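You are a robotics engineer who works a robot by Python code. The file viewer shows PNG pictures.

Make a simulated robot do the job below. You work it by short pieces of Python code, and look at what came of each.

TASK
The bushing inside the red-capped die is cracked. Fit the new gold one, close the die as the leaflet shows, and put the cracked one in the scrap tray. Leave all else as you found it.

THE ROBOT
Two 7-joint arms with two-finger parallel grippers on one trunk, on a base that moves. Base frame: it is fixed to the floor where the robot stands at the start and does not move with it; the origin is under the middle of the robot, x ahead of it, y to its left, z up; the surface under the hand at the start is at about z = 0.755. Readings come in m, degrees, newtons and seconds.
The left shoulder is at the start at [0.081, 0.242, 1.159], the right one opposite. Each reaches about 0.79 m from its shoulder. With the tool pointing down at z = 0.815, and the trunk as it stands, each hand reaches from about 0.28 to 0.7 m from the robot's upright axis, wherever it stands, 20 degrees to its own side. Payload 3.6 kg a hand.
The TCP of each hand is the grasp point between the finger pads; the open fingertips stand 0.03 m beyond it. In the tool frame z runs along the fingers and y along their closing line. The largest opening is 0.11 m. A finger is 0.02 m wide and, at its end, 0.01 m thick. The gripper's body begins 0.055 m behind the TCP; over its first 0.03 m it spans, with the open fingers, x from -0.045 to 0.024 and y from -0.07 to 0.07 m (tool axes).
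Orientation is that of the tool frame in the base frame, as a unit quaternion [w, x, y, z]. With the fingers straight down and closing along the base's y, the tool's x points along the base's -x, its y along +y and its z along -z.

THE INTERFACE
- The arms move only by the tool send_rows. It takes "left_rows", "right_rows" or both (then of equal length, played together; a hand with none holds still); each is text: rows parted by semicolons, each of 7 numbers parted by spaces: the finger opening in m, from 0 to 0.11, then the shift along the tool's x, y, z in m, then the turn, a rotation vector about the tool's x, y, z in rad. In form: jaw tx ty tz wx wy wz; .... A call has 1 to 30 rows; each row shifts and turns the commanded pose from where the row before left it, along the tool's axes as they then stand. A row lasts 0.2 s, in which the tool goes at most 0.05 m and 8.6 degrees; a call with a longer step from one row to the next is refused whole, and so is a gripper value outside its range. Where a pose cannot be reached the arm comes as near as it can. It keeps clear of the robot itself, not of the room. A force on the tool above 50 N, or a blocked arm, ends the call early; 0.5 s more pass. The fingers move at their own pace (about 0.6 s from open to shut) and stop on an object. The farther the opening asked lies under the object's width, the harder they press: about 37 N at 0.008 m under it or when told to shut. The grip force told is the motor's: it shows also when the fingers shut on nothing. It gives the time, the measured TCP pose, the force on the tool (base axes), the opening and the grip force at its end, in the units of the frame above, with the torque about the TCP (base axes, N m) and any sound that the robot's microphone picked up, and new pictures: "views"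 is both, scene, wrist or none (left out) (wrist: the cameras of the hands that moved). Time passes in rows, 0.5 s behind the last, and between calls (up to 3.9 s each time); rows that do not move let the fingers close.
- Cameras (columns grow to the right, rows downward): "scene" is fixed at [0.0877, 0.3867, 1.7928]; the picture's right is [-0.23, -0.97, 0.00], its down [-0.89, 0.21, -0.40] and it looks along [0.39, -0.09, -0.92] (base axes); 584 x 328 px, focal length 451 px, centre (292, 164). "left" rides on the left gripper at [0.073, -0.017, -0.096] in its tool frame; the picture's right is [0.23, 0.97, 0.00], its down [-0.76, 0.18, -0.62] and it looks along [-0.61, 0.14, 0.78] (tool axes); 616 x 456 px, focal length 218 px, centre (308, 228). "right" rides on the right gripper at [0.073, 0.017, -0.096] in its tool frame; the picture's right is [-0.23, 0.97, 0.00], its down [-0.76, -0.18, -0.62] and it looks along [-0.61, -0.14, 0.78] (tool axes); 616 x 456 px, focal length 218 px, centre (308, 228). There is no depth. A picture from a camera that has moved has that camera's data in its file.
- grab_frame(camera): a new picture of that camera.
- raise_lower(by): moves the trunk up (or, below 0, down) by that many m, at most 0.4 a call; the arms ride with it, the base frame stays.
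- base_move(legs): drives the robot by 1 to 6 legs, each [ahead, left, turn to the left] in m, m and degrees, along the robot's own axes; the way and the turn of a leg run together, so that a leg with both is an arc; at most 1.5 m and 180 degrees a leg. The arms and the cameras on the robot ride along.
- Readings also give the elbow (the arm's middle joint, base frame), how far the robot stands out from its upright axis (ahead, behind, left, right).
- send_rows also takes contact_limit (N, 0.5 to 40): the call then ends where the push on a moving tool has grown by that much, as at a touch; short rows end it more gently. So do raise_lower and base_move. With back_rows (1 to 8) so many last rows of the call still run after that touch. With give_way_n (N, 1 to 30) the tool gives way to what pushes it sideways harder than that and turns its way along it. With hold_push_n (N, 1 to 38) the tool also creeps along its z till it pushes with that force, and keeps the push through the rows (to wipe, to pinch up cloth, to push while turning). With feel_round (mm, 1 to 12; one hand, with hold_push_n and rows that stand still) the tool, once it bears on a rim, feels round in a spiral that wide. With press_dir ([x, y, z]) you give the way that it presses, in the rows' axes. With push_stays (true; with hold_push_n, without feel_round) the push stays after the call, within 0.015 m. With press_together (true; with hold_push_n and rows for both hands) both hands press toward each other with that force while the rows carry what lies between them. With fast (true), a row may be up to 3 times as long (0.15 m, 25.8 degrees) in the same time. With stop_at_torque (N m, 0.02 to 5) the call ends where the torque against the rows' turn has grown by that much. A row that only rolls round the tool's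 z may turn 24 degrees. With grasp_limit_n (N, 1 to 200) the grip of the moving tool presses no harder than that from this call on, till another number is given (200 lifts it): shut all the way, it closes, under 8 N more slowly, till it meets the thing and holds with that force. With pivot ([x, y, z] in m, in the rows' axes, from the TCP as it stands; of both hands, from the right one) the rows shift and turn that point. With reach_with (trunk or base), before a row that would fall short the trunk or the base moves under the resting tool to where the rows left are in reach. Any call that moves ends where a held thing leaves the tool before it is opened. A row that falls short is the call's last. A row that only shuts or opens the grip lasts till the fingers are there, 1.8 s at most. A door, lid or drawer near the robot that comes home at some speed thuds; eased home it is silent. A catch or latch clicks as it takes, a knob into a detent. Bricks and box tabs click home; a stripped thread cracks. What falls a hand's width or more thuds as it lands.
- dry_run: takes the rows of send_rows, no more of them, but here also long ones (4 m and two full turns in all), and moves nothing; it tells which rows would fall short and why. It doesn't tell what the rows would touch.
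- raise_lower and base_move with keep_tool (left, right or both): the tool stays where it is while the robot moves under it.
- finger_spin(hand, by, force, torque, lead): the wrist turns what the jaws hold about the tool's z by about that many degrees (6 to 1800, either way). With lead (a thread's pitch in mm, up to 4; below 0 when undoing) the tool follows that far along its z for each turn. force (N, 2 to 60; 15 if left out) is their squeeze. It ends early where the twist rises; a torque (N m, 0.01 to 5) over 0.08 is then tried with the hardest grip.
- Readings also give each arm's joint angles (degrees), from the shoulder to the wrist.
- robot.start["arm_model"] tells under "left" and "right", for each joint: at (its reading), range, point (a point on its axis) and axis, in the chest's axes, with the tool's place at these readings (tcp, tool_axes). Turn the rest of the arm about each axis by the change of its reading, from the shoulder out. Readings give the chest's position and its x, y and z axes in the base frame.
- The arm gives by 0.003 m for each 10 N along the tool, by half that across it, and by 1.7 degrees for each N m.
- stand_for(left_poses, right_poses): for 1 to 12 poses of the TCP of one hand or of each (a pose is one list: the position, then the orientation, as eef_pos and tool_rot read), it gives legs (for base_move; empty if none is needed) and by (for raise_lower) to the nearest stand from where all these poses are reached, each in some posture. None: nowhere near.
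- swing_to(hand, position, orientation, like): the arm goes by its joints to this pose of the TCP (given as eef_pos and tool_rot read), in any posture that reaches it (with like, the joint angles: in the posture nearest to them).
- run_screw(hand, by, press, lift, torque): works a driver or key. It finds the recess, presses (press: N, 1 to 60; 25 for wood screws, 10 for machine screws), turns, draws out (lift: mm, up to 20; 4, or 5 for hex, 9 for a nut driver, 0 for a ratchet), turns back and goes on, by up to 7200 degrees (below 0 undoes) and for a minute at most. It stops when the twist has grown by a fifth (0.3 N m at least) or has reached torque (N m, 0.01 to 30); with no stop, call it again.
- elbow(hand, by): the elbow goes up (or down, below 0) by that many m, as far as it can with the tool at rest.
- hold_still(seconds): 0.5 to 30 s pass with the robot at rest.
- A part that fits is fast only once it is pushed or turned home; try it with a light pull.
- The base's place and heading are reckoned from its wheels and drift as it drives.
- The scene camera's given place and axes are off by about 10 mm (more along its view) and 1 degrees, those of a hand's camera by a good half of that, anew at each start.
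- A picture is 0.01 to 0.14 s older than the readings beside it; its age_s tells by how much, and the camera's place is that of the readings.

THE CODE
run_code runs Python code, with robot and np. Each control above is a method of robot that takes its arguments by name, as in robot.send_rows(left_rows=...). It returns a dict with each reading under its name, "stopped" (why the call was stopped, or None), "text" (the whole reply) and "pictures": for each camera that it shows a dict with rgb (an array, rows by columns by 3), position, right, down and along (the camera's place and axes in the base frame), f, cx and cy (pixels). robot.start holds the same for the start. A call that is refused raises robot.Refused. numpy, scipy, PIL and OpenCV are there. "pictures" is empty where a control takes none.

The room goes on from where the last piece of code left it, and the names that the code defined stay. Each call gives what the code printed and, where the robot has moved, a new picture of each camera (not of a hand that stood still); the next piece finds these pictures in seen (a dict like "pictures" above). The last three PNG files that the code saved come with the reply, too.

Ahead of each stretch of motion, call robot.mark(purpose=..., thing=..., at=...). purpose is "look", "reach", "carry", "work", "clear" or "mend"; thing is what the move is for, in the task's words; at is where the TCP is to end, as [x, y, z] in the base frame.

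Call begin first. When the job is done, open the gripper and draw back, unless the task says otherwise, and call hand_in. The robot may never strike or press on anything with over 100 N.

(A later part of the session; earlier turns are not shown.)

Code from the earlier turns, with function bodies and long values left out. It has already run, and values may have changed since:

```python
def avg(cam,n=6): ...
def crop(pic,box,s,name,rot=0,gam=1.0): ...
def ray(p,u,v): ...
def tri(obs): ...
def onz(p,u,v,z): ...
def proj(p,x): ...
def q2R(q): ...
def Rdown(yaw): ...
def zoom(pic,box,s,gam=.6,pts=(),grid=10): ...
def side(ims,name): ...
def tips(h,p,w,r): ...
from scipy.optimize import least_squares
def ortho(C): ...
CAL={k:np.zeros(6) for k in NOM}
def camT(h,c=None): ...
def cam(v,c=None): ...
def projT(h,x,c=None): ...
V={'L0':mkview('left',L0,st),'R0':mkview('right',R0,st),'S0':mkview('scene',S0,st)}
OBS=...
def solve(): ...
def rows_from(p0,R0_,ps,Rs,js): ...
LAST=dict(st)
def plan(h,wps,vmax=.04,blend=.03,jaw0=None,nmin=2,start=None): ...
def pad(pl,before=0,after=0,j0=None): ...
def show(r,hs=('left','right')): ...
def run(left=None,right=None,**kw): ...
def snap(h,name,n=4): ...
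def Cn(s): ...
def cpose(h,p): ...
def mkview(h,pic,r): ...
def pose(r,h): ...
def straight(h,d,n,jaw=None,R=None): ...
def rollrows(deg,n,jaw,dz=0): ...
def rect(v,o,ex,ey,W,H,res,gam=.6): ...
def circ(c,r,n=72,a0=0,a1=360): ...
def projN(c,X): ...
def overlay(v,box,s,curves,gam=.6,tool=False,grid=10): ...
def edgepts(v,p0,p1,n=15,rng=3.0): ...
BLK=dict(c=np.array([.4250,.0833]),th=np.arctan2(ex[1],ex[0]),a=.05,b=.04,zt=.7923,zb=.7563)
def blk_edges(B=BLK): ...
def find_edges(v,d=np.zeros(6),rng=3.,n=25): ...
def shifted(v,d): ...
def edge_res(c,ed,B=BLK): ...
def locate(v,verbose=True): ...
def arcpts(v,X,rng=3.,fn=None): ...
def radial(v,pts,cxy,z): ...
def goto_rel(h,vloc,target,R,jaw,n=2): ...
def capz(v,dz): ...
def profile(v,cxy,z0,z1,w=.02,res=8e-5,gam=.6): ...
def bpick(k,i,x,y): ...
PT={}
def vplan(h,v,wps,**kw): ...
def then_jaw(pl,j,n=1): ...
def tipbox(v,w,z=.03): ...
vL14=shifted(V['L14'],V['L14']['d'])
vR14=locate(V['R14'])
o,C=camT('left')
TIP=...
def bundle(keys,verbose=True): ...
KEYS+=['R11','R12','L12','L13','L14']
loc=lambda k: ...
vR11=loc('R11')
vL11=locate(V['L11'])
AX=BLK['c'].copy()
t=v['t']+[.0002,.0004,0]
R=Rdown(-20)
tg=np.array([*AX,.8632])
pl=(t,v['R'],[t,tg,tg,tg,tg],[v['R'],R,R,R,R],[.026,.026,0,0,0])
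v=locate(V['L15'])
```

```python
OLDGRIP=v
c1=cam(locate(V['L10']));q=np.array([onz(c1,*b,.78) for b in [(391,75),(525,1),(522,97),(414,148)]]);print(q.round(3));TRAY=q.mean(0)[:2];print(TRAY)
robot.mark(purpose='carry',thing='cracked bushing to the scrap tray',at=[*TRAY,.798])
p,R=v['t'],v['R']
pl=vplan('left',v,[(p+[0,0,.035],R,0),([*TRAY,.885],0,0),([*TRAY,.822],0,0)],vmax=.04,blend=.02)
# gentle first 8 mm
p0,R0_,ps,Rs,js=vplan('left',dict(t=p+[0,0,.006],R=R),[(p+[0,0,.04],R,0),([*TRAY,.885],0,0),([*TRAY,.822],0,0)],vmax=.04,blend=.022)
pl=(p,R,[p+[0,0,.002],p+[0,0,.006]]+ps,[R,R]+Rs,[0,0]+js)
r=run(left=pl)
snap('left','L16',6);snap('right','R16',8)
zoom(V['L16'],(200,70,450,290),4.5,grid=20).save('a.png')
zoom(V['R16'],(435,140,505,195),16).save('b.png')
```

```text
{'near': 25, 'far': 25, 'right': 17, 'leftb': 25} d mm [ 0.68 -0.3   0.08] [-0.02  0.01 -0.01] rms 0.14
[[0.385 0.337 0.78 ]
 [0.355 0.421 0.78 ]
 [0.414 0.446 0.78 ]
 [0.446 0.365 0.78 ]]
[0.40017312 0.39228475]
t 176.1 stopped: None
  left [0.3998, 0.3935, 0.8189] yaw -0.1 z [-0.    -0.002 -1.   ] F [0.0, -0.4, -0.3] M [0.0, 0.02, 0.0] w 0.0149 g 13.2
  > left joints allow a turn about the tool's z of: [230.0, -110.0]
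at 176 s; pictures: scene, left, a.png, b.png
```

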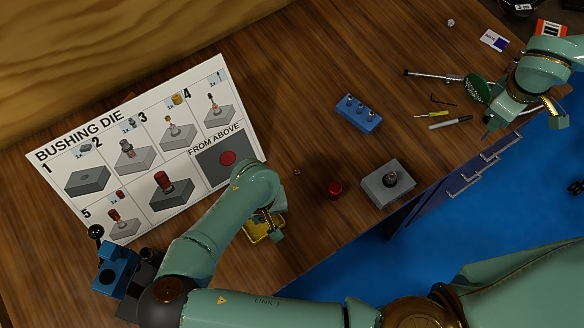

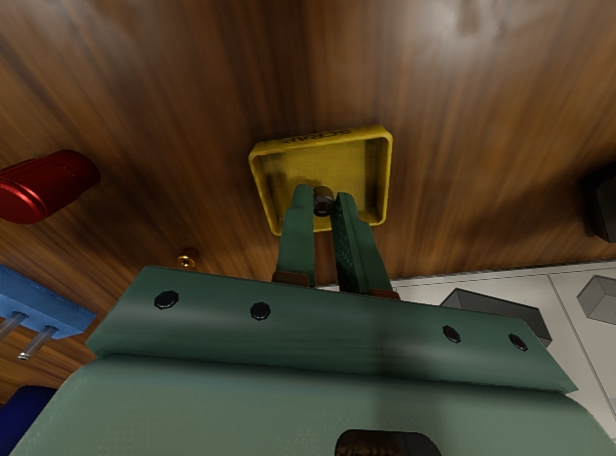

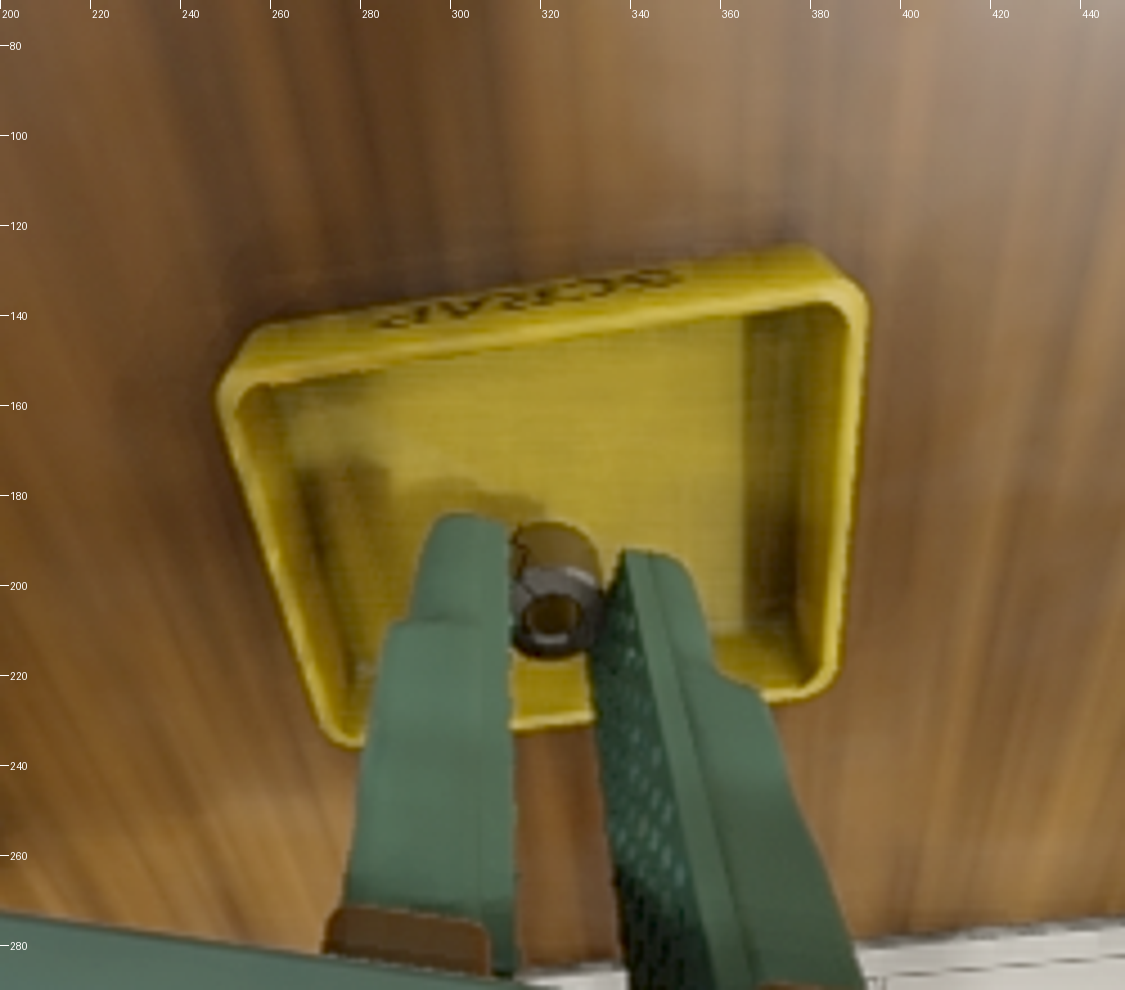

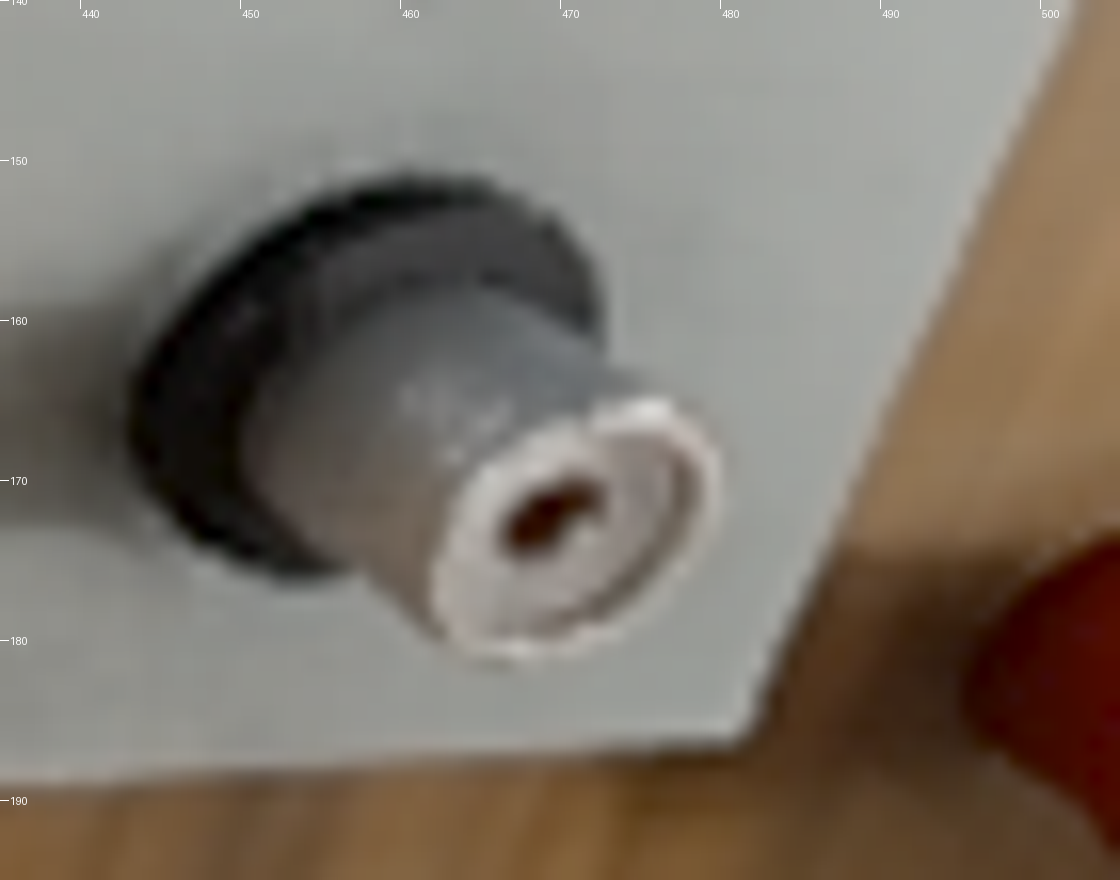

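```python
r=run(left=straight('left',[0,0,-.03],8),contact_limit=2.5)
v=snap('left','L17',6);print(v['t'].round(4))
for k in ('L16','L17'):
    c=cam(V[k]);print(proj(c,PT['bush']))
side([zoom(V['L17'],(300,175,350,225),10,gam=.5),zoom(V['L16'],(300,175,350,225),10,gam=.5)],'a.png')
u,w=proj(cam(V['L16']),PT['bush']).astype(int)
zoom(V['L16'],(u-20,w-22,u+20,w+14),16).save('b.png')
```

```text
t 178.3 stopped: stopped in row 8 (left hand): the force on the tool changed by as much as was asked; the commanded pose now lies on the row's line, as far along as the tool got
  left [0.4014, 0.3925, 0.7944] yaw -0.1 z [-0.    -0.002 -1.   ] F [-0.1, 0.8, -0.3] M [0.02, -0.01, 0.0] w 0.0149 g 12.4
  > left joints allow a turn about the tool's z of: [230.0, -110.0]
  > stopped in row 8 (left hand): the force on the tool changed by as much as was asked; the commanded pose now lies on the row's line, as far along as the tool got
[0.4026 0.3928 0.7941]
[184.247744   262.00211408]
[171.26307247 283.50472169]
at 178 s; pictures: scene, left, a.png, b.png
```

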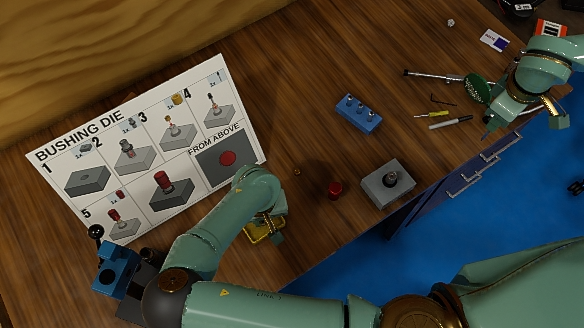

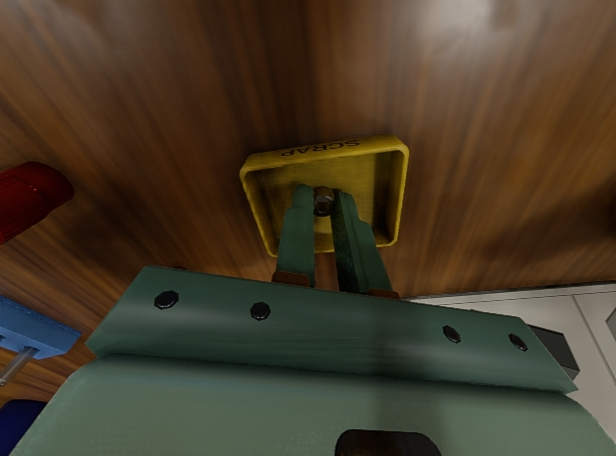

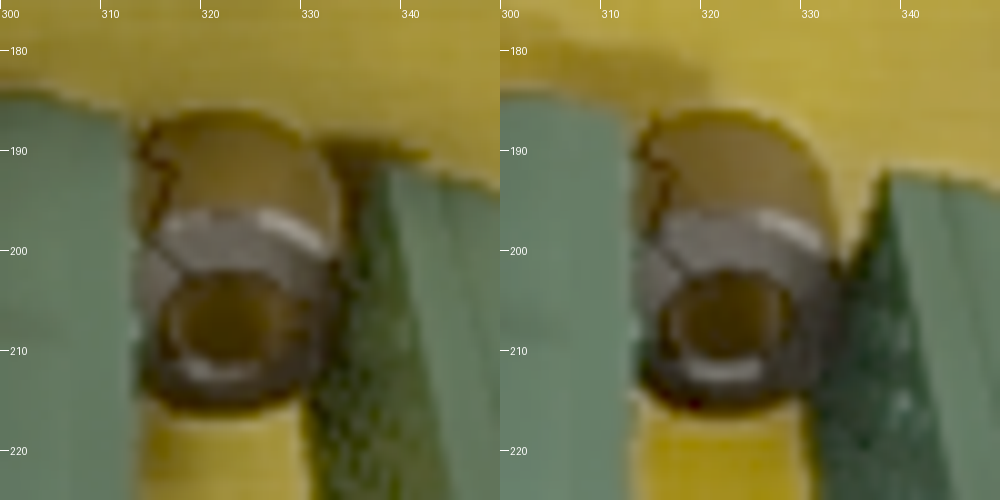

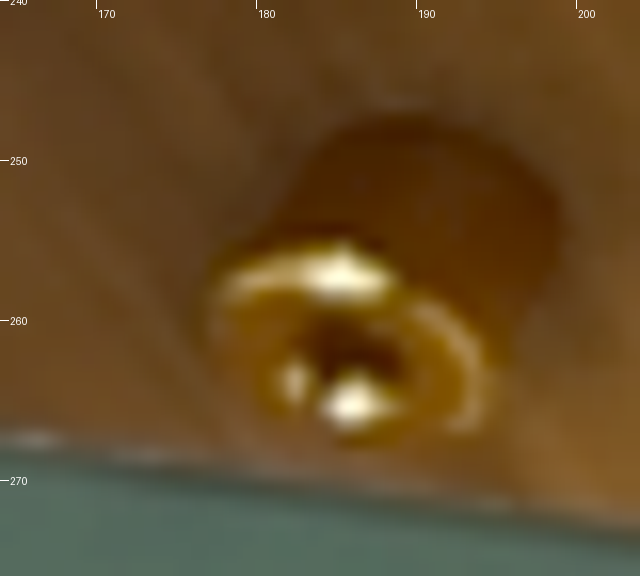

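```python
cS=cam(V['S0']);c1=cam(loc('L10'))
G=np.array([tri([(cS,*a),(c1,*b)])[0] for a,b in [((258,160.5),(404,225)),((212.5,188),(524,187)),((195,156),(590,279))]]);print(G)
n=np.cross(G[1]-G[0],G[2]-G[1]);n/=np.linalg.norm(n);n*=np.sign(n[2]);print(n)
LEAF=[]
for u,w in [(266.5,162),(220.5,53),(25.5,155),(122,247)]:
    o,d=ray(cS,u,w);LEAF.append(o+d*((G[0]-o)@n)/(d@n))
LEAF=np.array(LEAF);print(LEAF.round(3))
NB=PT['bush'][:2]
for yaw in (-20,0):
    R=Rdown(yaw);pts=np.array([[x,y,z] for x in (-.06,.03) for y in (-.08,.08) for z in (-.055,-.12)])@R.T+[*NB,.792]
    print(yaw,((pts-G[0])@n).round(3))
```

```text
[[0.5589 0.3761 0.7603]
 [0.509  0.4955 0.7719]
 [0.5593 0.5128 0.8595]]
[-0.77114833 -0.37244502  0.51634771]
[[0.559 0.354 0.745]
 [0.711 0.407 1.009]
 [0.543 0.793 1.037]
 [0.41  0.715 0.783]]
-20 [0.132 0.165 0.034 0.067 0.186 0.219 0.087 0.121]
0 [0.102 0.136 0.043 0.076 0.172 0.205 0.112 0.146]
at 178 s; pictures: none, as the robot has not moved
```

```python
robot.mark(purpose='reach',thing='new gold bushing (after letting go of the cracked one)',at=[*NB,.792])
p,R=pose(LAST,'left');p=(p+np.array(LAST['left_eef_pos']))/2
pl=pad(plan('left',[(p+[0,0,.055],R,.03),([*NB,.85],-20,.034),([*NB,.815],-20,.034)],jaw0=.028,blend=.025,vmax=.035,start=(p,R)),2,0,j0=.028)
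r=run(left=pl)
v=snap('left','L18',8);print(v['t'].round(4),v['R'][:,2].round(4))
overlay(v,(285,160,365,220),13,[circ([*NB,.769],.008,24),circ([*NB,.757],.008,24)],gam=.6).save('a.png')
```

```text
t 181.1 stopped: None
  left [0.5052, 0.2862, 0.8156] yaw -20.0 z [-0.001 -0.004 -1.   ] F [0.6, 0.5, -0.6] M [-0.01, 0.01, 0.01] w 0.0337 g 0.0
  > left joints allow a turn about the tool's z of: [220.0, -130.0]
[0.5057 0.2858 0.8166] [ 0.0029 -0.0017 -1.    ]
at 181 s; pictures: scene, left, a.png
```

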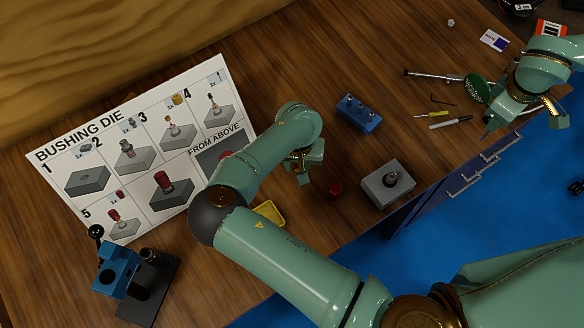

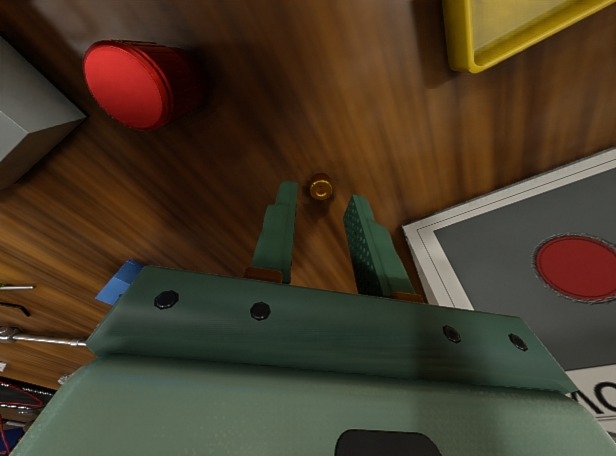

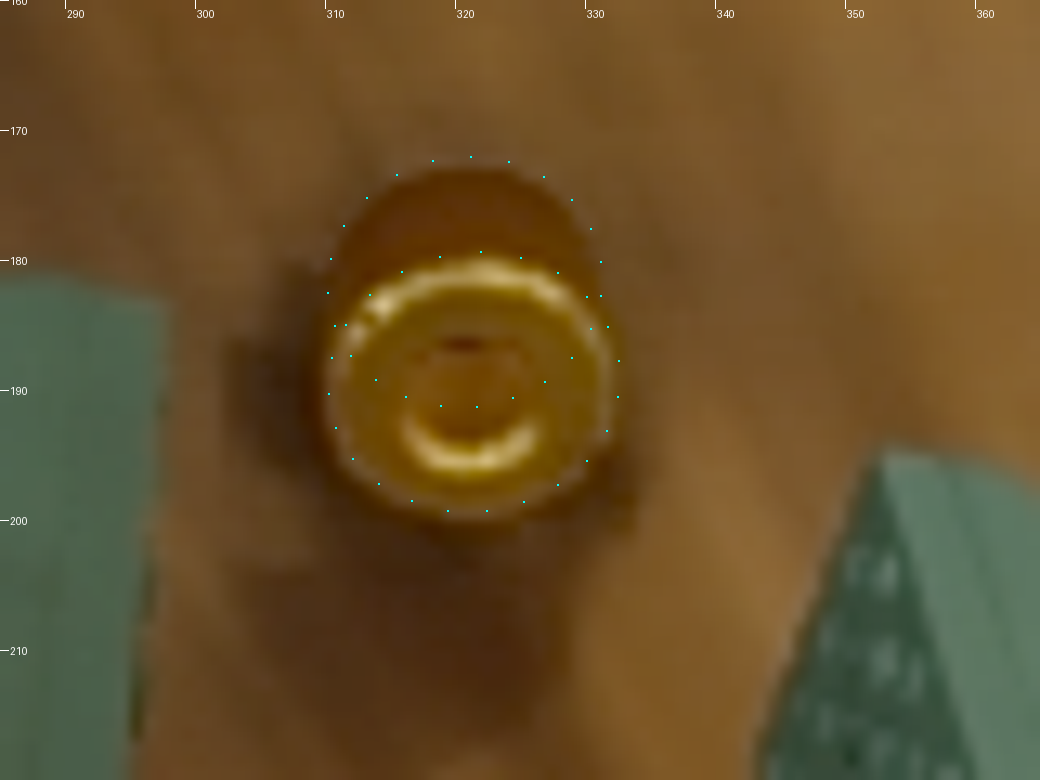

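```python
b=onz(cam(v),321.2,190.1,.769);print(b)
pl=vplan('left',v,[([*b[:2],.803],-20,.028),([*b[:2],.7925],-20,.024)],vmax=.012)
r=run(left=then_jaw(pl,0,3),grasp_limit_n=15)
v=snap('left','L19',8);print(v['t'].round(4),v['R'][:,2].round(4))
side([zoom(V['L19'],(300,175,350,225),11,gam=.5),zoom(V['L17'],(300,175,350,225),11,gam=.5)],'a.png')
```

```text
[0.50674725 0.28608254 0.769     ]
t 183.7 stopped: None
  left [0.5073, 0.2864, 0.7929] yaw -20.0 z [-0.002 -0.002 -1.   ] F [-1.2, 0.1, -0.3] M [-0.03, -0.03, 0.0] w 0.0153 g 14.0
  > left joints allow a turn about the tool's z of: [220.0, -130.0]
[0.507  0.2848 0.7924] [-0.0025 -0.0055 -1.    ]
at 184 s; pictures: scene, left, a.png
```

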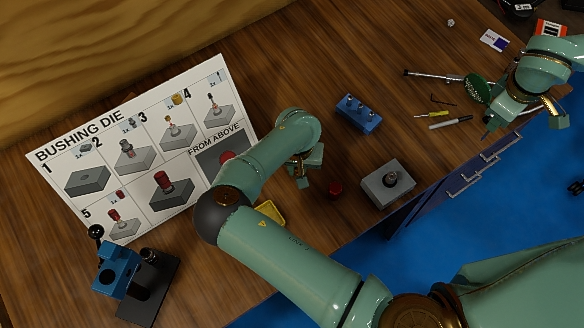

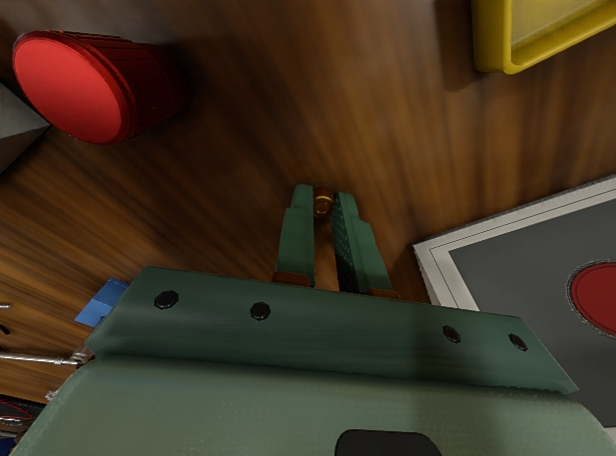

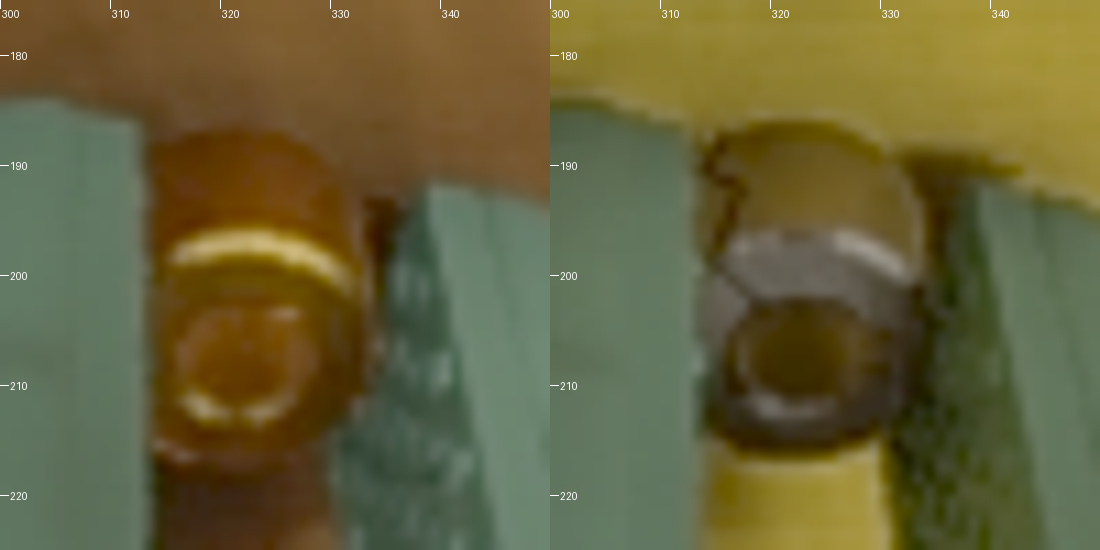

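```python
TG=OLDGRIP['t'].copy();print(TG,OLDGRIP['R'][:,2])
robot.mark(purpose='carry',thing='new gold bushing into the die',at=[*TG[:2],.863])
p=(v['t']+np.array(LAST['left_eef_pos']))/2;R=v['R']
r=run(left=plan('left',[(p+[-.005,-.01,.09],-20,0),([*TG[:2],.895],-20,0),([*TG[:2],.8715],-20,0)],blend=.05,vmax=.035,start=(p,R)))
snap('left','L20',8);snap('right','R20',6)
v=locate(V['L20']);print(v['t'].round(4),v['R'][:,2].round(4))
side([zoom(V['L20'],(295,150,350,225),10,gam=.5),zoom(V['L15'],(295,150,350,225),10,gam=.5)],'a.png')
zoom(V['R20'],(435,140,505,195),16).save('b.png')
```

```text
[0.4236891  0.08413858 0.86349861] [ 4.36181229e-05  7.71429075e-03 -9.99970243e-01]
t 186.2 stopped: None
  left [0.4226, 0.0838, 0.8701] yaw -19.8 z [-0.008  0.01  -1.   ] F [0.5, 0.3, -0.3] M [-0.01, -0.02, -0.04] w 0.0153 g 14.4
  > left joints allow a turn about the tool's z of: [270.0, -100.0]
{'left': 25, 'far': 10, 'right': 21, 'nearb': 25} d mm [ 0.47 -0.49 -0.07] [-0.01 -0.01 -0.01] rms 0.1
[0.4228 0.0835 0.87  ] [-0.005   0.0092 -0.9999]
at 186 s; pictures: scene, left, a.png, b.png
```

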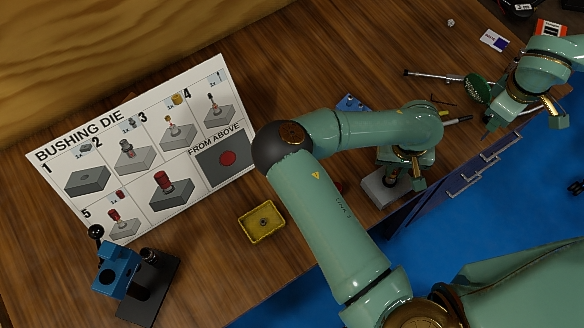

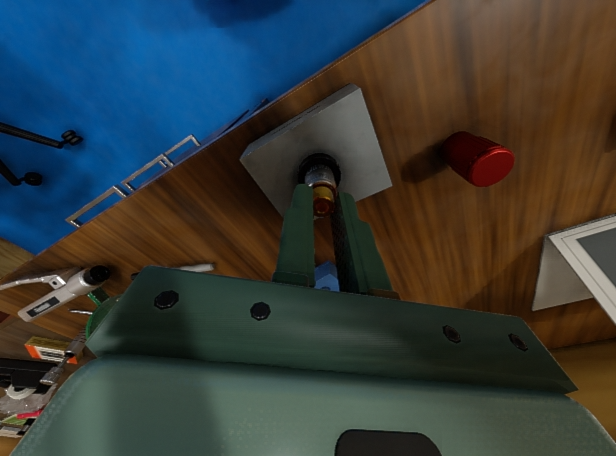

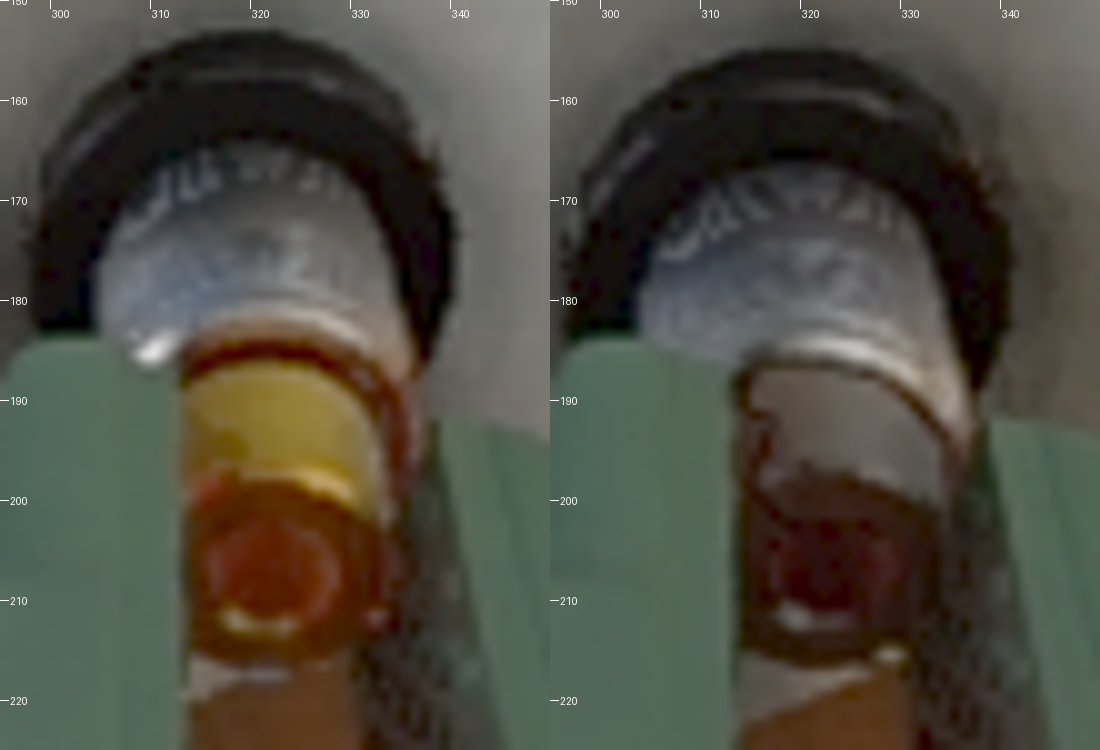

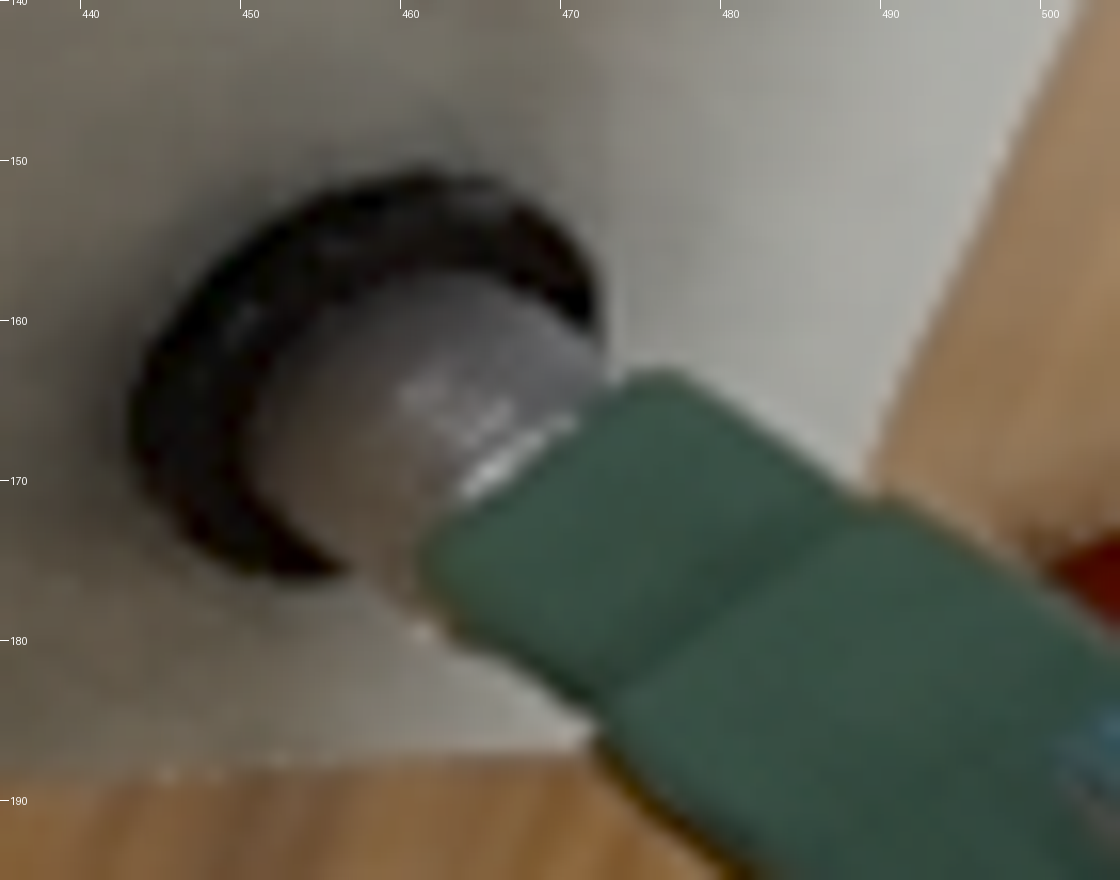

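```python
def intool(h,u,w,z):
    o,C=camT(h);d=C@np.array([(u-308)/217.6,(w-228)/217.6,1]);return o+d*(z-o[2])/d[2]
print('old seat in tool',OLDGRIP['R'].T@(np.array([*AX,.8397])-OLDGRIP['t']))
print('old',intool('left',322.3,206.6,.0238),'new',intool('left',322.1,207.2,.0234))
bt=intool('left',322.1,207.2,.0234)
W=v['t']+v['R']@(bt+[0,0,.012]);print('new foot in world',W.round(4),'axis',AX.round(4))
overlay(v,(295,150,350,225),14,[circ([*AX,.8293],.011,48),circ([*AX,.8293],.009,48),circ(v['t']+v['R']@bt,.008,24),circ(W,.008,24),circ([*AX,.7941],.0166,48)],gam=.5).save('a.png')
```

```text
old seat in tool [ 0.00029693 -0.00048492  0.02379657]
old [ 6.09740774e-04 -4.28198831e-05  2.38000000e-02] new [ 0.00039862 -0.00013572  0.0234    ]
new foot in world [0.4222 0.0838 0.8346] axis [0.4232 0.084 ]
at 186 s; pictures: a.png
```

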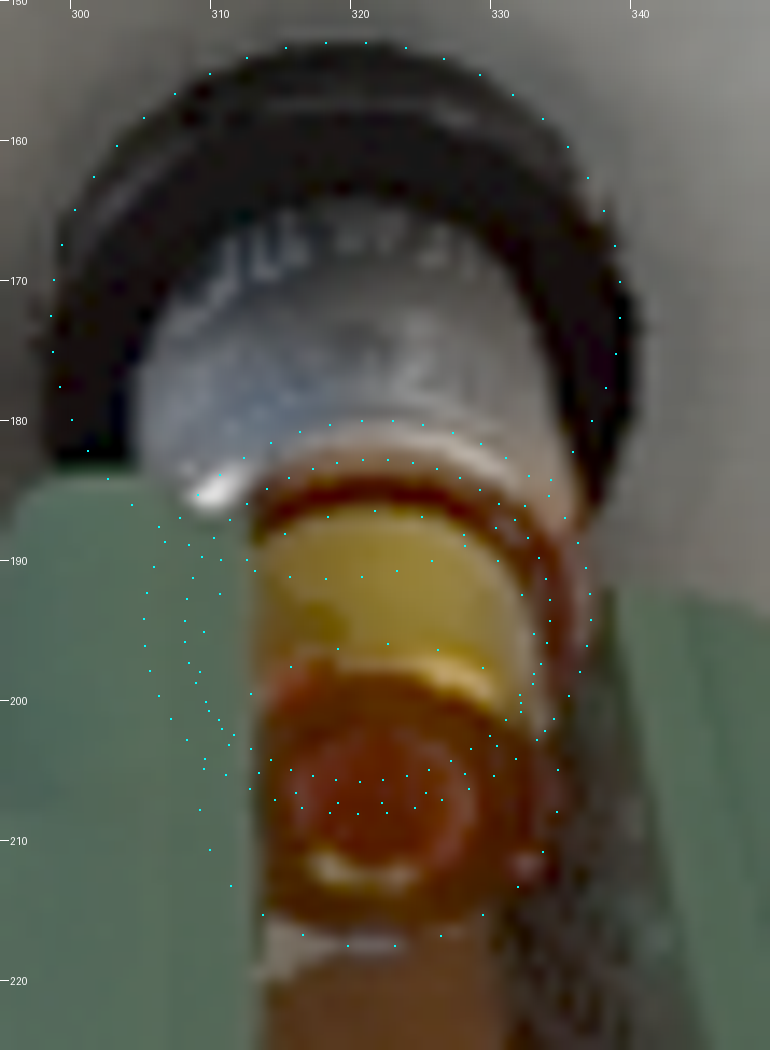

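```python
R=Rdown(-20);off=R@(bt+[0,0,.012]);T=np.array([AX[0]-off[0],AX[1]-off[1],0])
zs=[.8688,.8675,.866,.8645,.863,.8615,.860,.8585]
pl=(v['t'],v['R'],[T+[0,0,z] for z in zs],[R]*len(zs),[0]*len(zs))
r=run(left=pl,contact_limit=3)
snap('left','L21',8)
v=locate(V['L21']);print(v['t'].round(4),v['R'][:,2].round(4),'foot',(v['t']+v['R']@(bt+[0,0,.012])).round(4),'old foot',(OLDGRIP['t']+OLDGRIP['R']@[.0006,0,.0358]).round(4))
side([zoom(V['L21'],(295,150,350,225),10,gam=.5),zoom(V['L15'],(295,150,350,225),10,gam=.5)],'a.png')
```

```text
t 187.3 stopped: stopped in row 3 (left hand): the force on the tool changed by as much as was asked; the commanded pose now lies on the row's line, as far along as the tool got
  left [0.4245, 0.0836, 0.8681] yaw -19.9 z [ 0.004 -0.001 -1.   ] F [0.3, 0.5, 0.9] M [0.02, -0.03, 0.01] w 0.0153 g 14.0
  > left joints allow a turn about the tool's z of: [270.0, -100.0]
  > stopped in row 3 (left hand): the force on the tool changed by as much as was asked; the commanded pose now lies on the row's line, as far along as the tool got
{'left': 25, 'far': 9, 'right': 22, 'nearb': 25} d mm [ 0.62 -1.14  0.58] [0.   0.01 0.05] rms 0.12
[0.4242 0.0849 0.8684] [ 0.0023 -0.0034 -1.    ] foot [0.4238 0.0848 0.833 ] old foot [0.4231 0.0846 0.8277]
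at 187 s; pictures: scene, a.png
```

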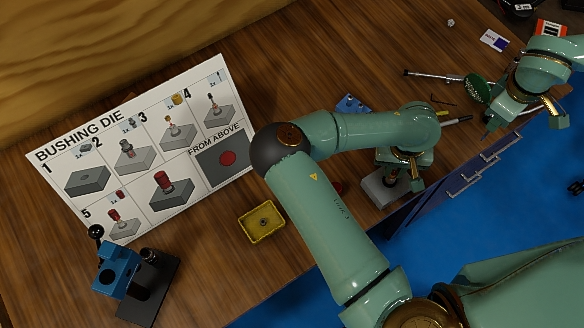

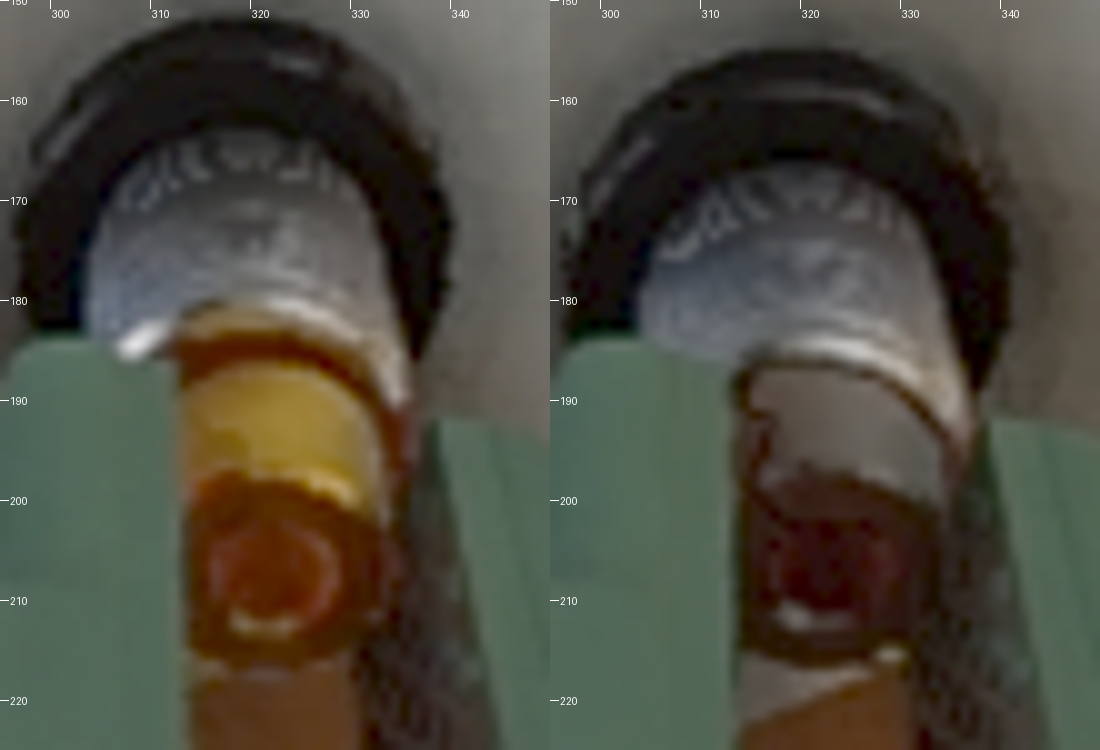

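```python
t=v['t'];R=v['R'];d=np.array([-.0006,-.0006,0])
pl=(t,R,[t+d]+[t+d-[0,0,.001*i] for i in range(1,9)],[R]*9,[0]*9)
r=run(left=pl,contact_limit=4)
snap('left','L22',8)
v=locate(V['L22']);print(v['t'].round(4),v['R'][:,2].round(4),'foot',(v['t']+v['R']@(bt+[0,0,.012])).round(4))
side([zoom(V['L22'],(295,150,350,225),10,gam=.5),zoom(V['L15'],(295,150,350,225),10,gam=.5)],'a.png')
```

```text
t 188.9 stopped: stopped in row 5 (left hand): the force on the tool changed by as much as was asked; the commanded pose now lies on the row's line, as far along as the tool got
  left [0.4232, 0.0847, 0.8661] yaw -19.8 z [-0.001 -0.004 -1.   ] F [-1.2, 0.7, -1.6] M [0.0, 0.02, 0.0] w 0.0153 g 13.8
  > left joints allow a turn about the tool's z of: [270.0, -100.0]
  > stopped in row 5 (left hand): the force on the tool changed by as much as was asked; the commanded pose now lies on the row's line, as far along as the tool got
{'left': 25, 'far': 9, 'right': 21, 'nearb': 25} d mm [-0.14  0.95 -0.5 ] [-0.01  0.01  0.08] rms 0.13
[0.4232 0.084  0.8673] [ 0.0013 -0.0031 -1.    ] foot [0.4228 0.0839 0.8319]
at 189 s; pictures: scene, a.png
```

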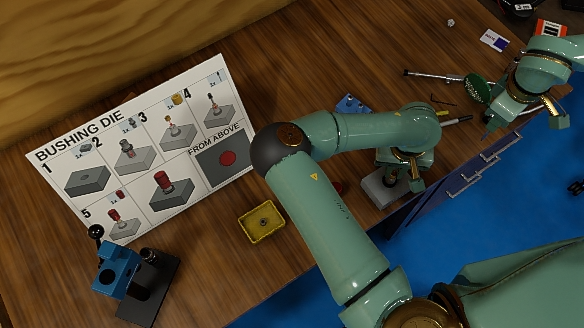

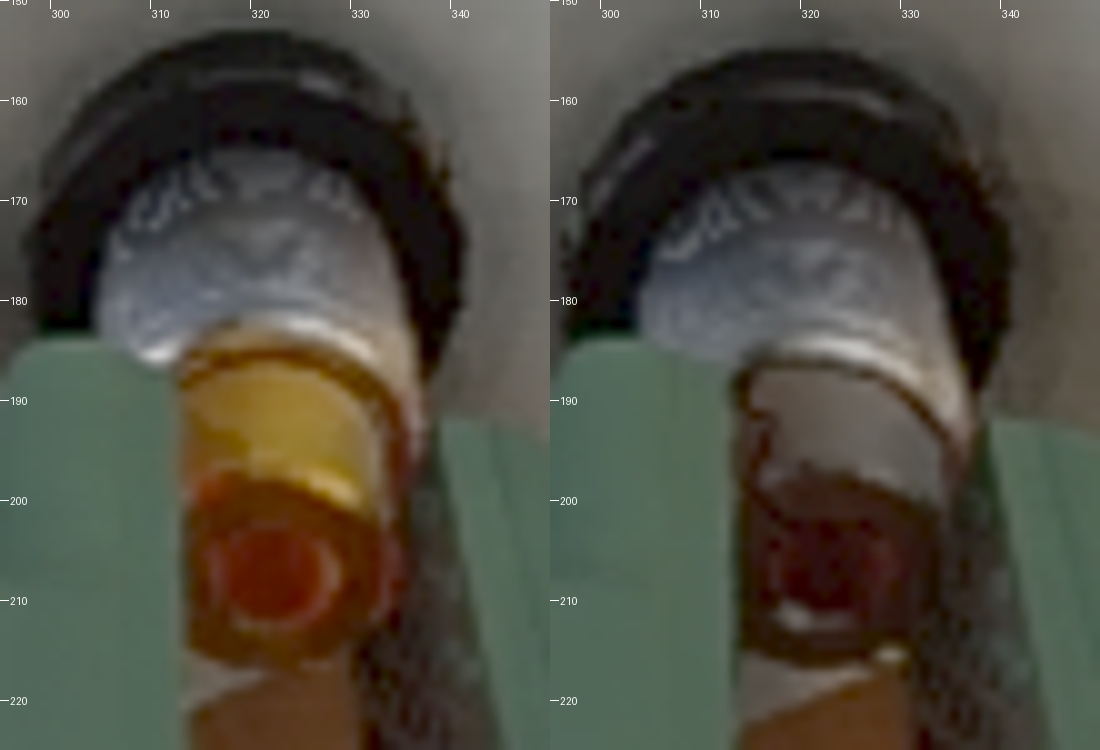

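```python
r=robot.hold_still(seconds=1.0);LAST.update(r);show(r,['left'])
vR16=locate(V['R16'])
side([profile(vR16,AX,.812,.845,w=.015,res=6e-5),profile(locate(V['L9']),AX,.815,.848,w=.015,res=6e-5)],'a.png')
side([overlay(vR16,(455,158,487,188),18,[circ([*AX,z],.0105,36),circ([*AX,z],.0085,36),circ([*AX,z-.003],.0035,12)],gam=.9) for z in (.8293,.831)],'b.png')
```

```text
t 189.9 stopped: None
  left [0.4232, 0.0847, 0.8662] yaw -19.8 z [-0.001 -0.004 -1.   ] F [-2.5, -0.2, -0.1] M [-0.01, 0.05, 0.02] w 0.0152 g 14.3
{'left': 25, 'far': 25, 'nearb': 10, 'rightb': 25} d mm [1.59 0.91 0.21] [ 0.06  0.01 -0.06] rms 0.26
{'near': 23, 'far': 14, 'right': 14, 'leftb': 25} d mm [ 0.13 -0.25  0.1 ] [-0.   -0.02  0.01] rms 0.07
at 190 s; pictures: scene, a.png, b.png
```

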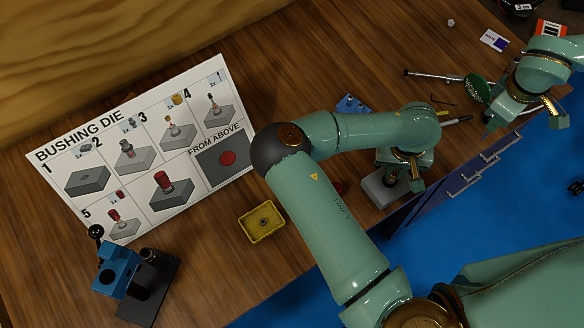

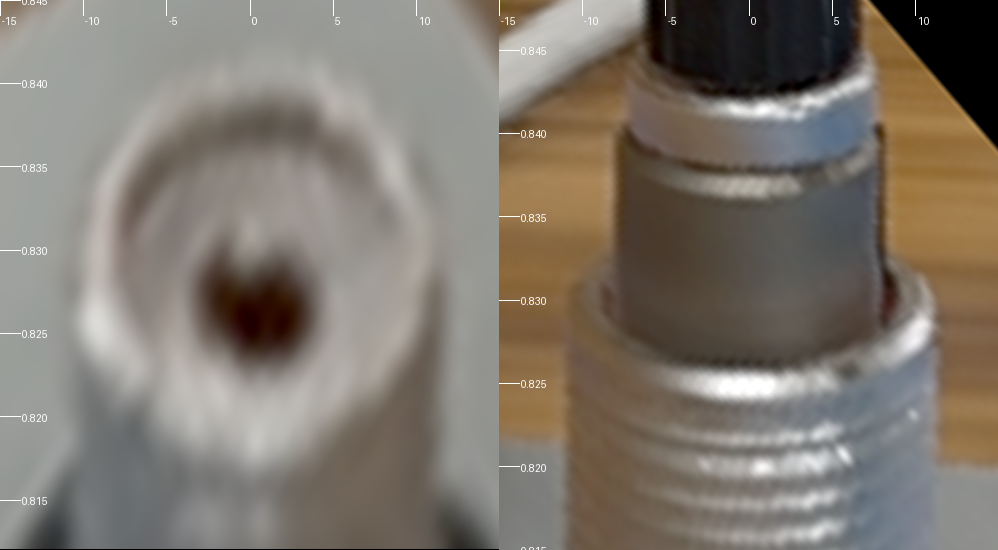

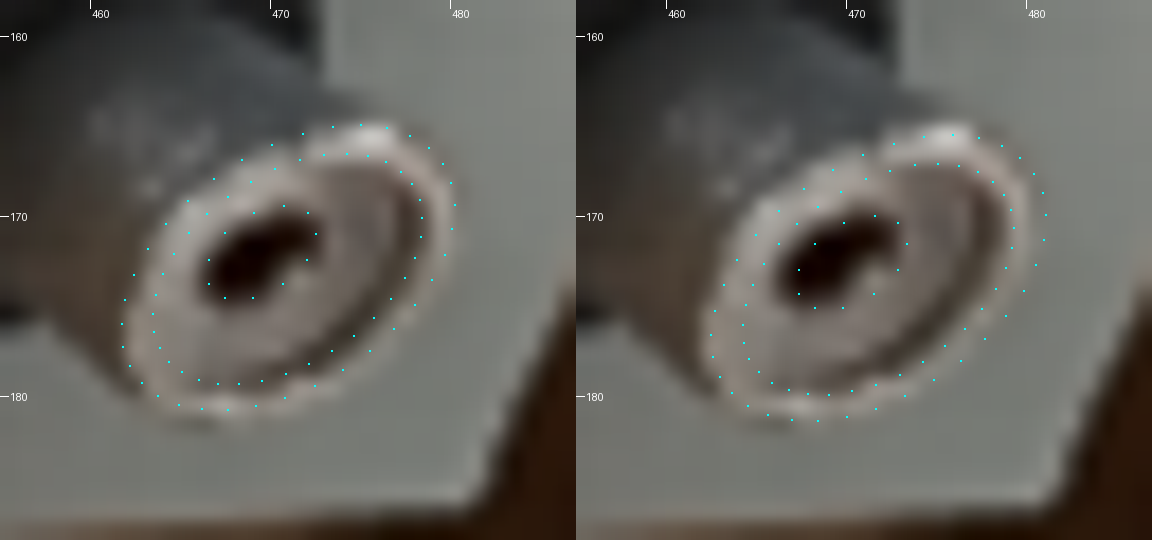

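```python
robot.mark(purpose='work',thing='seat the new bushing in the die',at=[*TG[:2],.863])
r=robot.send_rows(left_rows='0 0 0 0 0 0 0; 0 0 0 0 0 0 0',hold_push_n=8,feel_round=2);LAST.update(r);show(r,['left'])
snap('left','L23',8)
v=locate(V['L23']);print(v['t'].round(4),v['R'][:,2].round(4),'foot',(v['t']+v['R']@(bt+[0,0,.012])).round(4))
side([zoom(V['L23'],(295,150,350,225),10,gam=.5),zoom(V['L15'],(295,150,350,225),10,gam=.5)],'a.png')
```

```text
t 207.0 stopped: None
  left [0.4235, 0.0841, 0.8612] yaw -19.3 z [ 0.008  0.001 -1.   ] F [1.6, 0.4, 6.8] M [0.04, -0.01, 0.0] w 0.0153 g 14.3
  > left joints allow a turn about the tool's z of: [270.0, -100.0]
  > the left tool went since the first touch: [0.0002, -0.0003, -0.0025]
{'left': 25, 'far': 10, 'right': 21, 'nearb': 25} d mm [-1.12 -0.51  0.89] [-0.    0.02 -0.02] rms 0.14
[0.4233 0.0837 0.8618] [ 9.4e-03 -7.0e-04 -1.0e+00] foot [0.4232 0.0837 0.8264]
at 207 s; pictures: scene, left, a.png
```

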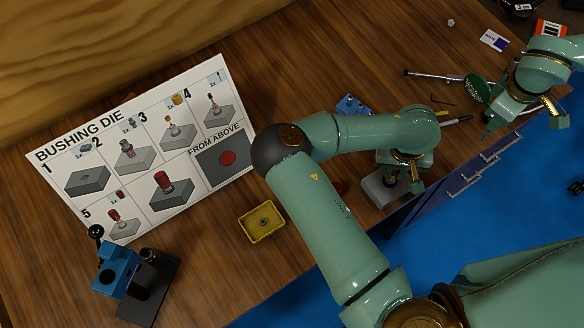

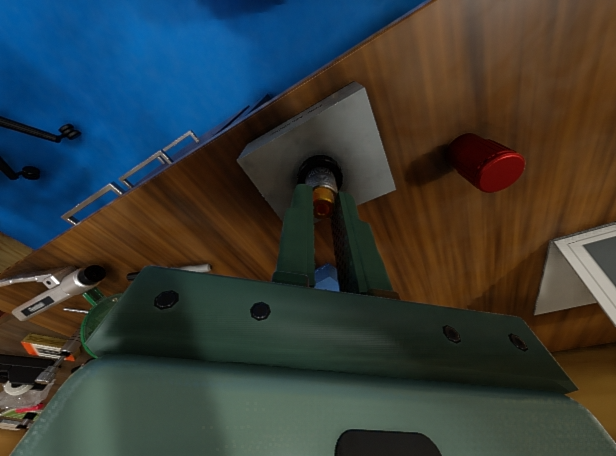

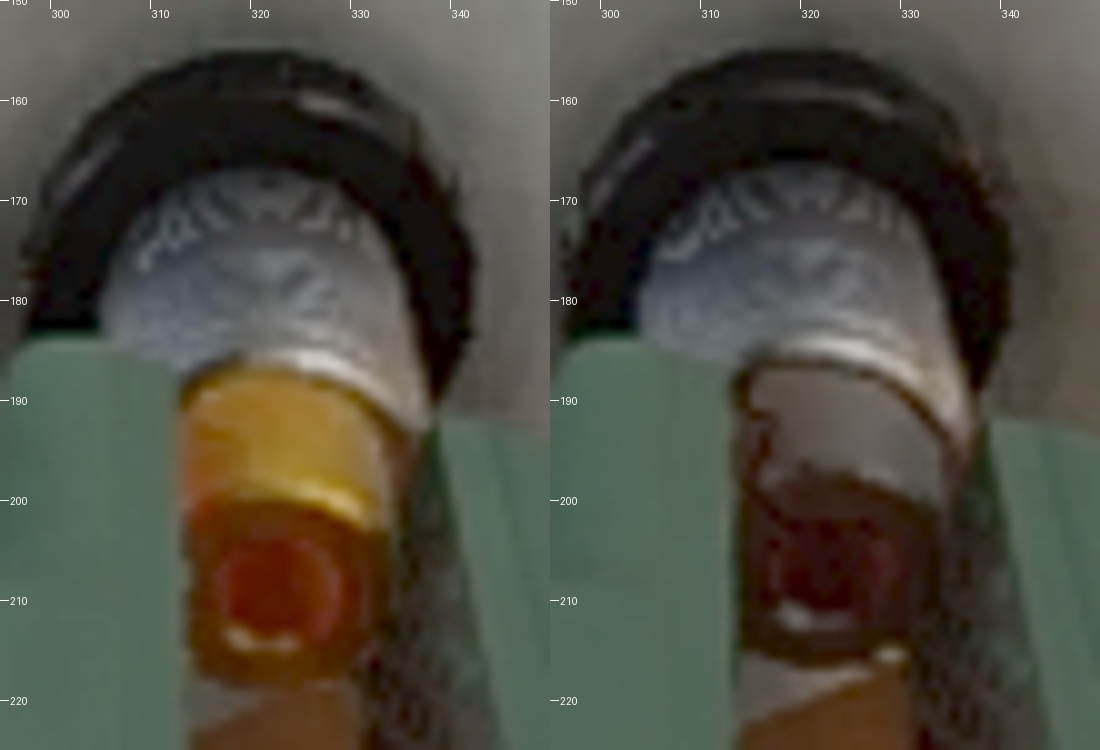

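```python
PINOUT=loc('R12');PINGRIP=loc('R11');print(PINOUT['t'],PINOUT['R'][:,2])
t=v['t'];R=v['R']
p0,R0_,ps,Rs,js=plan('left',[(t+[0,0,.04],-20,.035),([.4394,.2738,.8988],-20,.045)],jaw0=.03,blend=.02,vmax=.035,start=(t+[0,0,.002],R))
pl=(t,R,[t+[0,0,.002]]*3+ps,[R]*3+Rs,[.03]*3+js)
vr=locate(snap('right','R23',4));print(vr['t'],LAST['right_eef_pos'])
tgt=PINOUT['t']+[0,0,.004]
pr=pad(vplan('right',vr,[([*tgt[:2],.975],PINOUT['R'],0),(tgt,PINOUT['R'],0)],vmax=.028,blend=.02),6,0,j0=0)
print(len(pl[2]),len(pr[2]))
robot.mark(purpose='carry',thing='pin back into the die (left hand lets go of the bushing)',at=[*AX,.874])
r=run(left=pl,right=pr)
snap('left','L24',8);snap('right','R24',8)
vl=locate(V['L24']);vr=locate(V['R24']);print(vl['t'].round(4),vr['t'].round(4),vr['R'][:,2].round(4))
side([profile(vl,AX,.815,.895,w=.015,res=8e-5),profile(loc('L12'),AX,.815,.895,w=.015,res=8e-5),profile(vr,AX,.80,.88,w=.015,res=8e-5)],'a.png')
side([zoom(V['R24'],(290,115,345,225),9),zoom(V['R12'],(290,115,345,225),9)],'b.png')
```

```text
[0.42453334 0.08471863 0.9445904 ] [ 9.01550711e-04 -2.53557285e-03 -9.99996379e-01]
{'left': 18, 'far': 6, 'nearb': 18, 'rightb': 25} d mm [1.43 0.78 0.56] [ 0.03  0.   -0.04] rms 0.32
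[ 0.44108683 -0.11511148  0.98466309] [0.4379, -0.1154, 0.9844]
12 16
t 210.5 stopped: None
  left [0.4398, 0.2748, 0.8948] yaw -20.6 z [-0.005 -0.005 -1.   ] F [0.3, -0.2, -0.2] M [0.05, -0.01, -0.01] w 0.0443 g 0.1
  right [0.4214, 0.0851, 0.9493] yaw 30.4 z [-0.002 -0.001 -1.   ] F [-0.3, -0.1, -0.1] M [-0.01, -0.02, 0.01] w 0.0136 g 18.5
  > left joints allow a turn about the tool's z of: [240.0, -120.0]
  > right joints allow a turn about the tool's z of: [350.0, -20.0]
{'near': 21, 'far': 25, 'right': 16, 'leftb': 25} d mm [ 0.73 -0.03 -0.15] [ 0.03 -0.01 -0.06] rms 0.06
{'left': 25, 'far': 22, 'right': 25, 'nearb': 25} d mm [-0.89  1.42 -1.18] [0.02 0.   0.01] rms 0.14
[0.44   0.2747 0.8948] [0.4228 0.0854 0.9488] [ 2.3e-03 -6.0e-04 -1.0e+00]
at 210 s; pictures: scene, right, left, a.png, b.png
```

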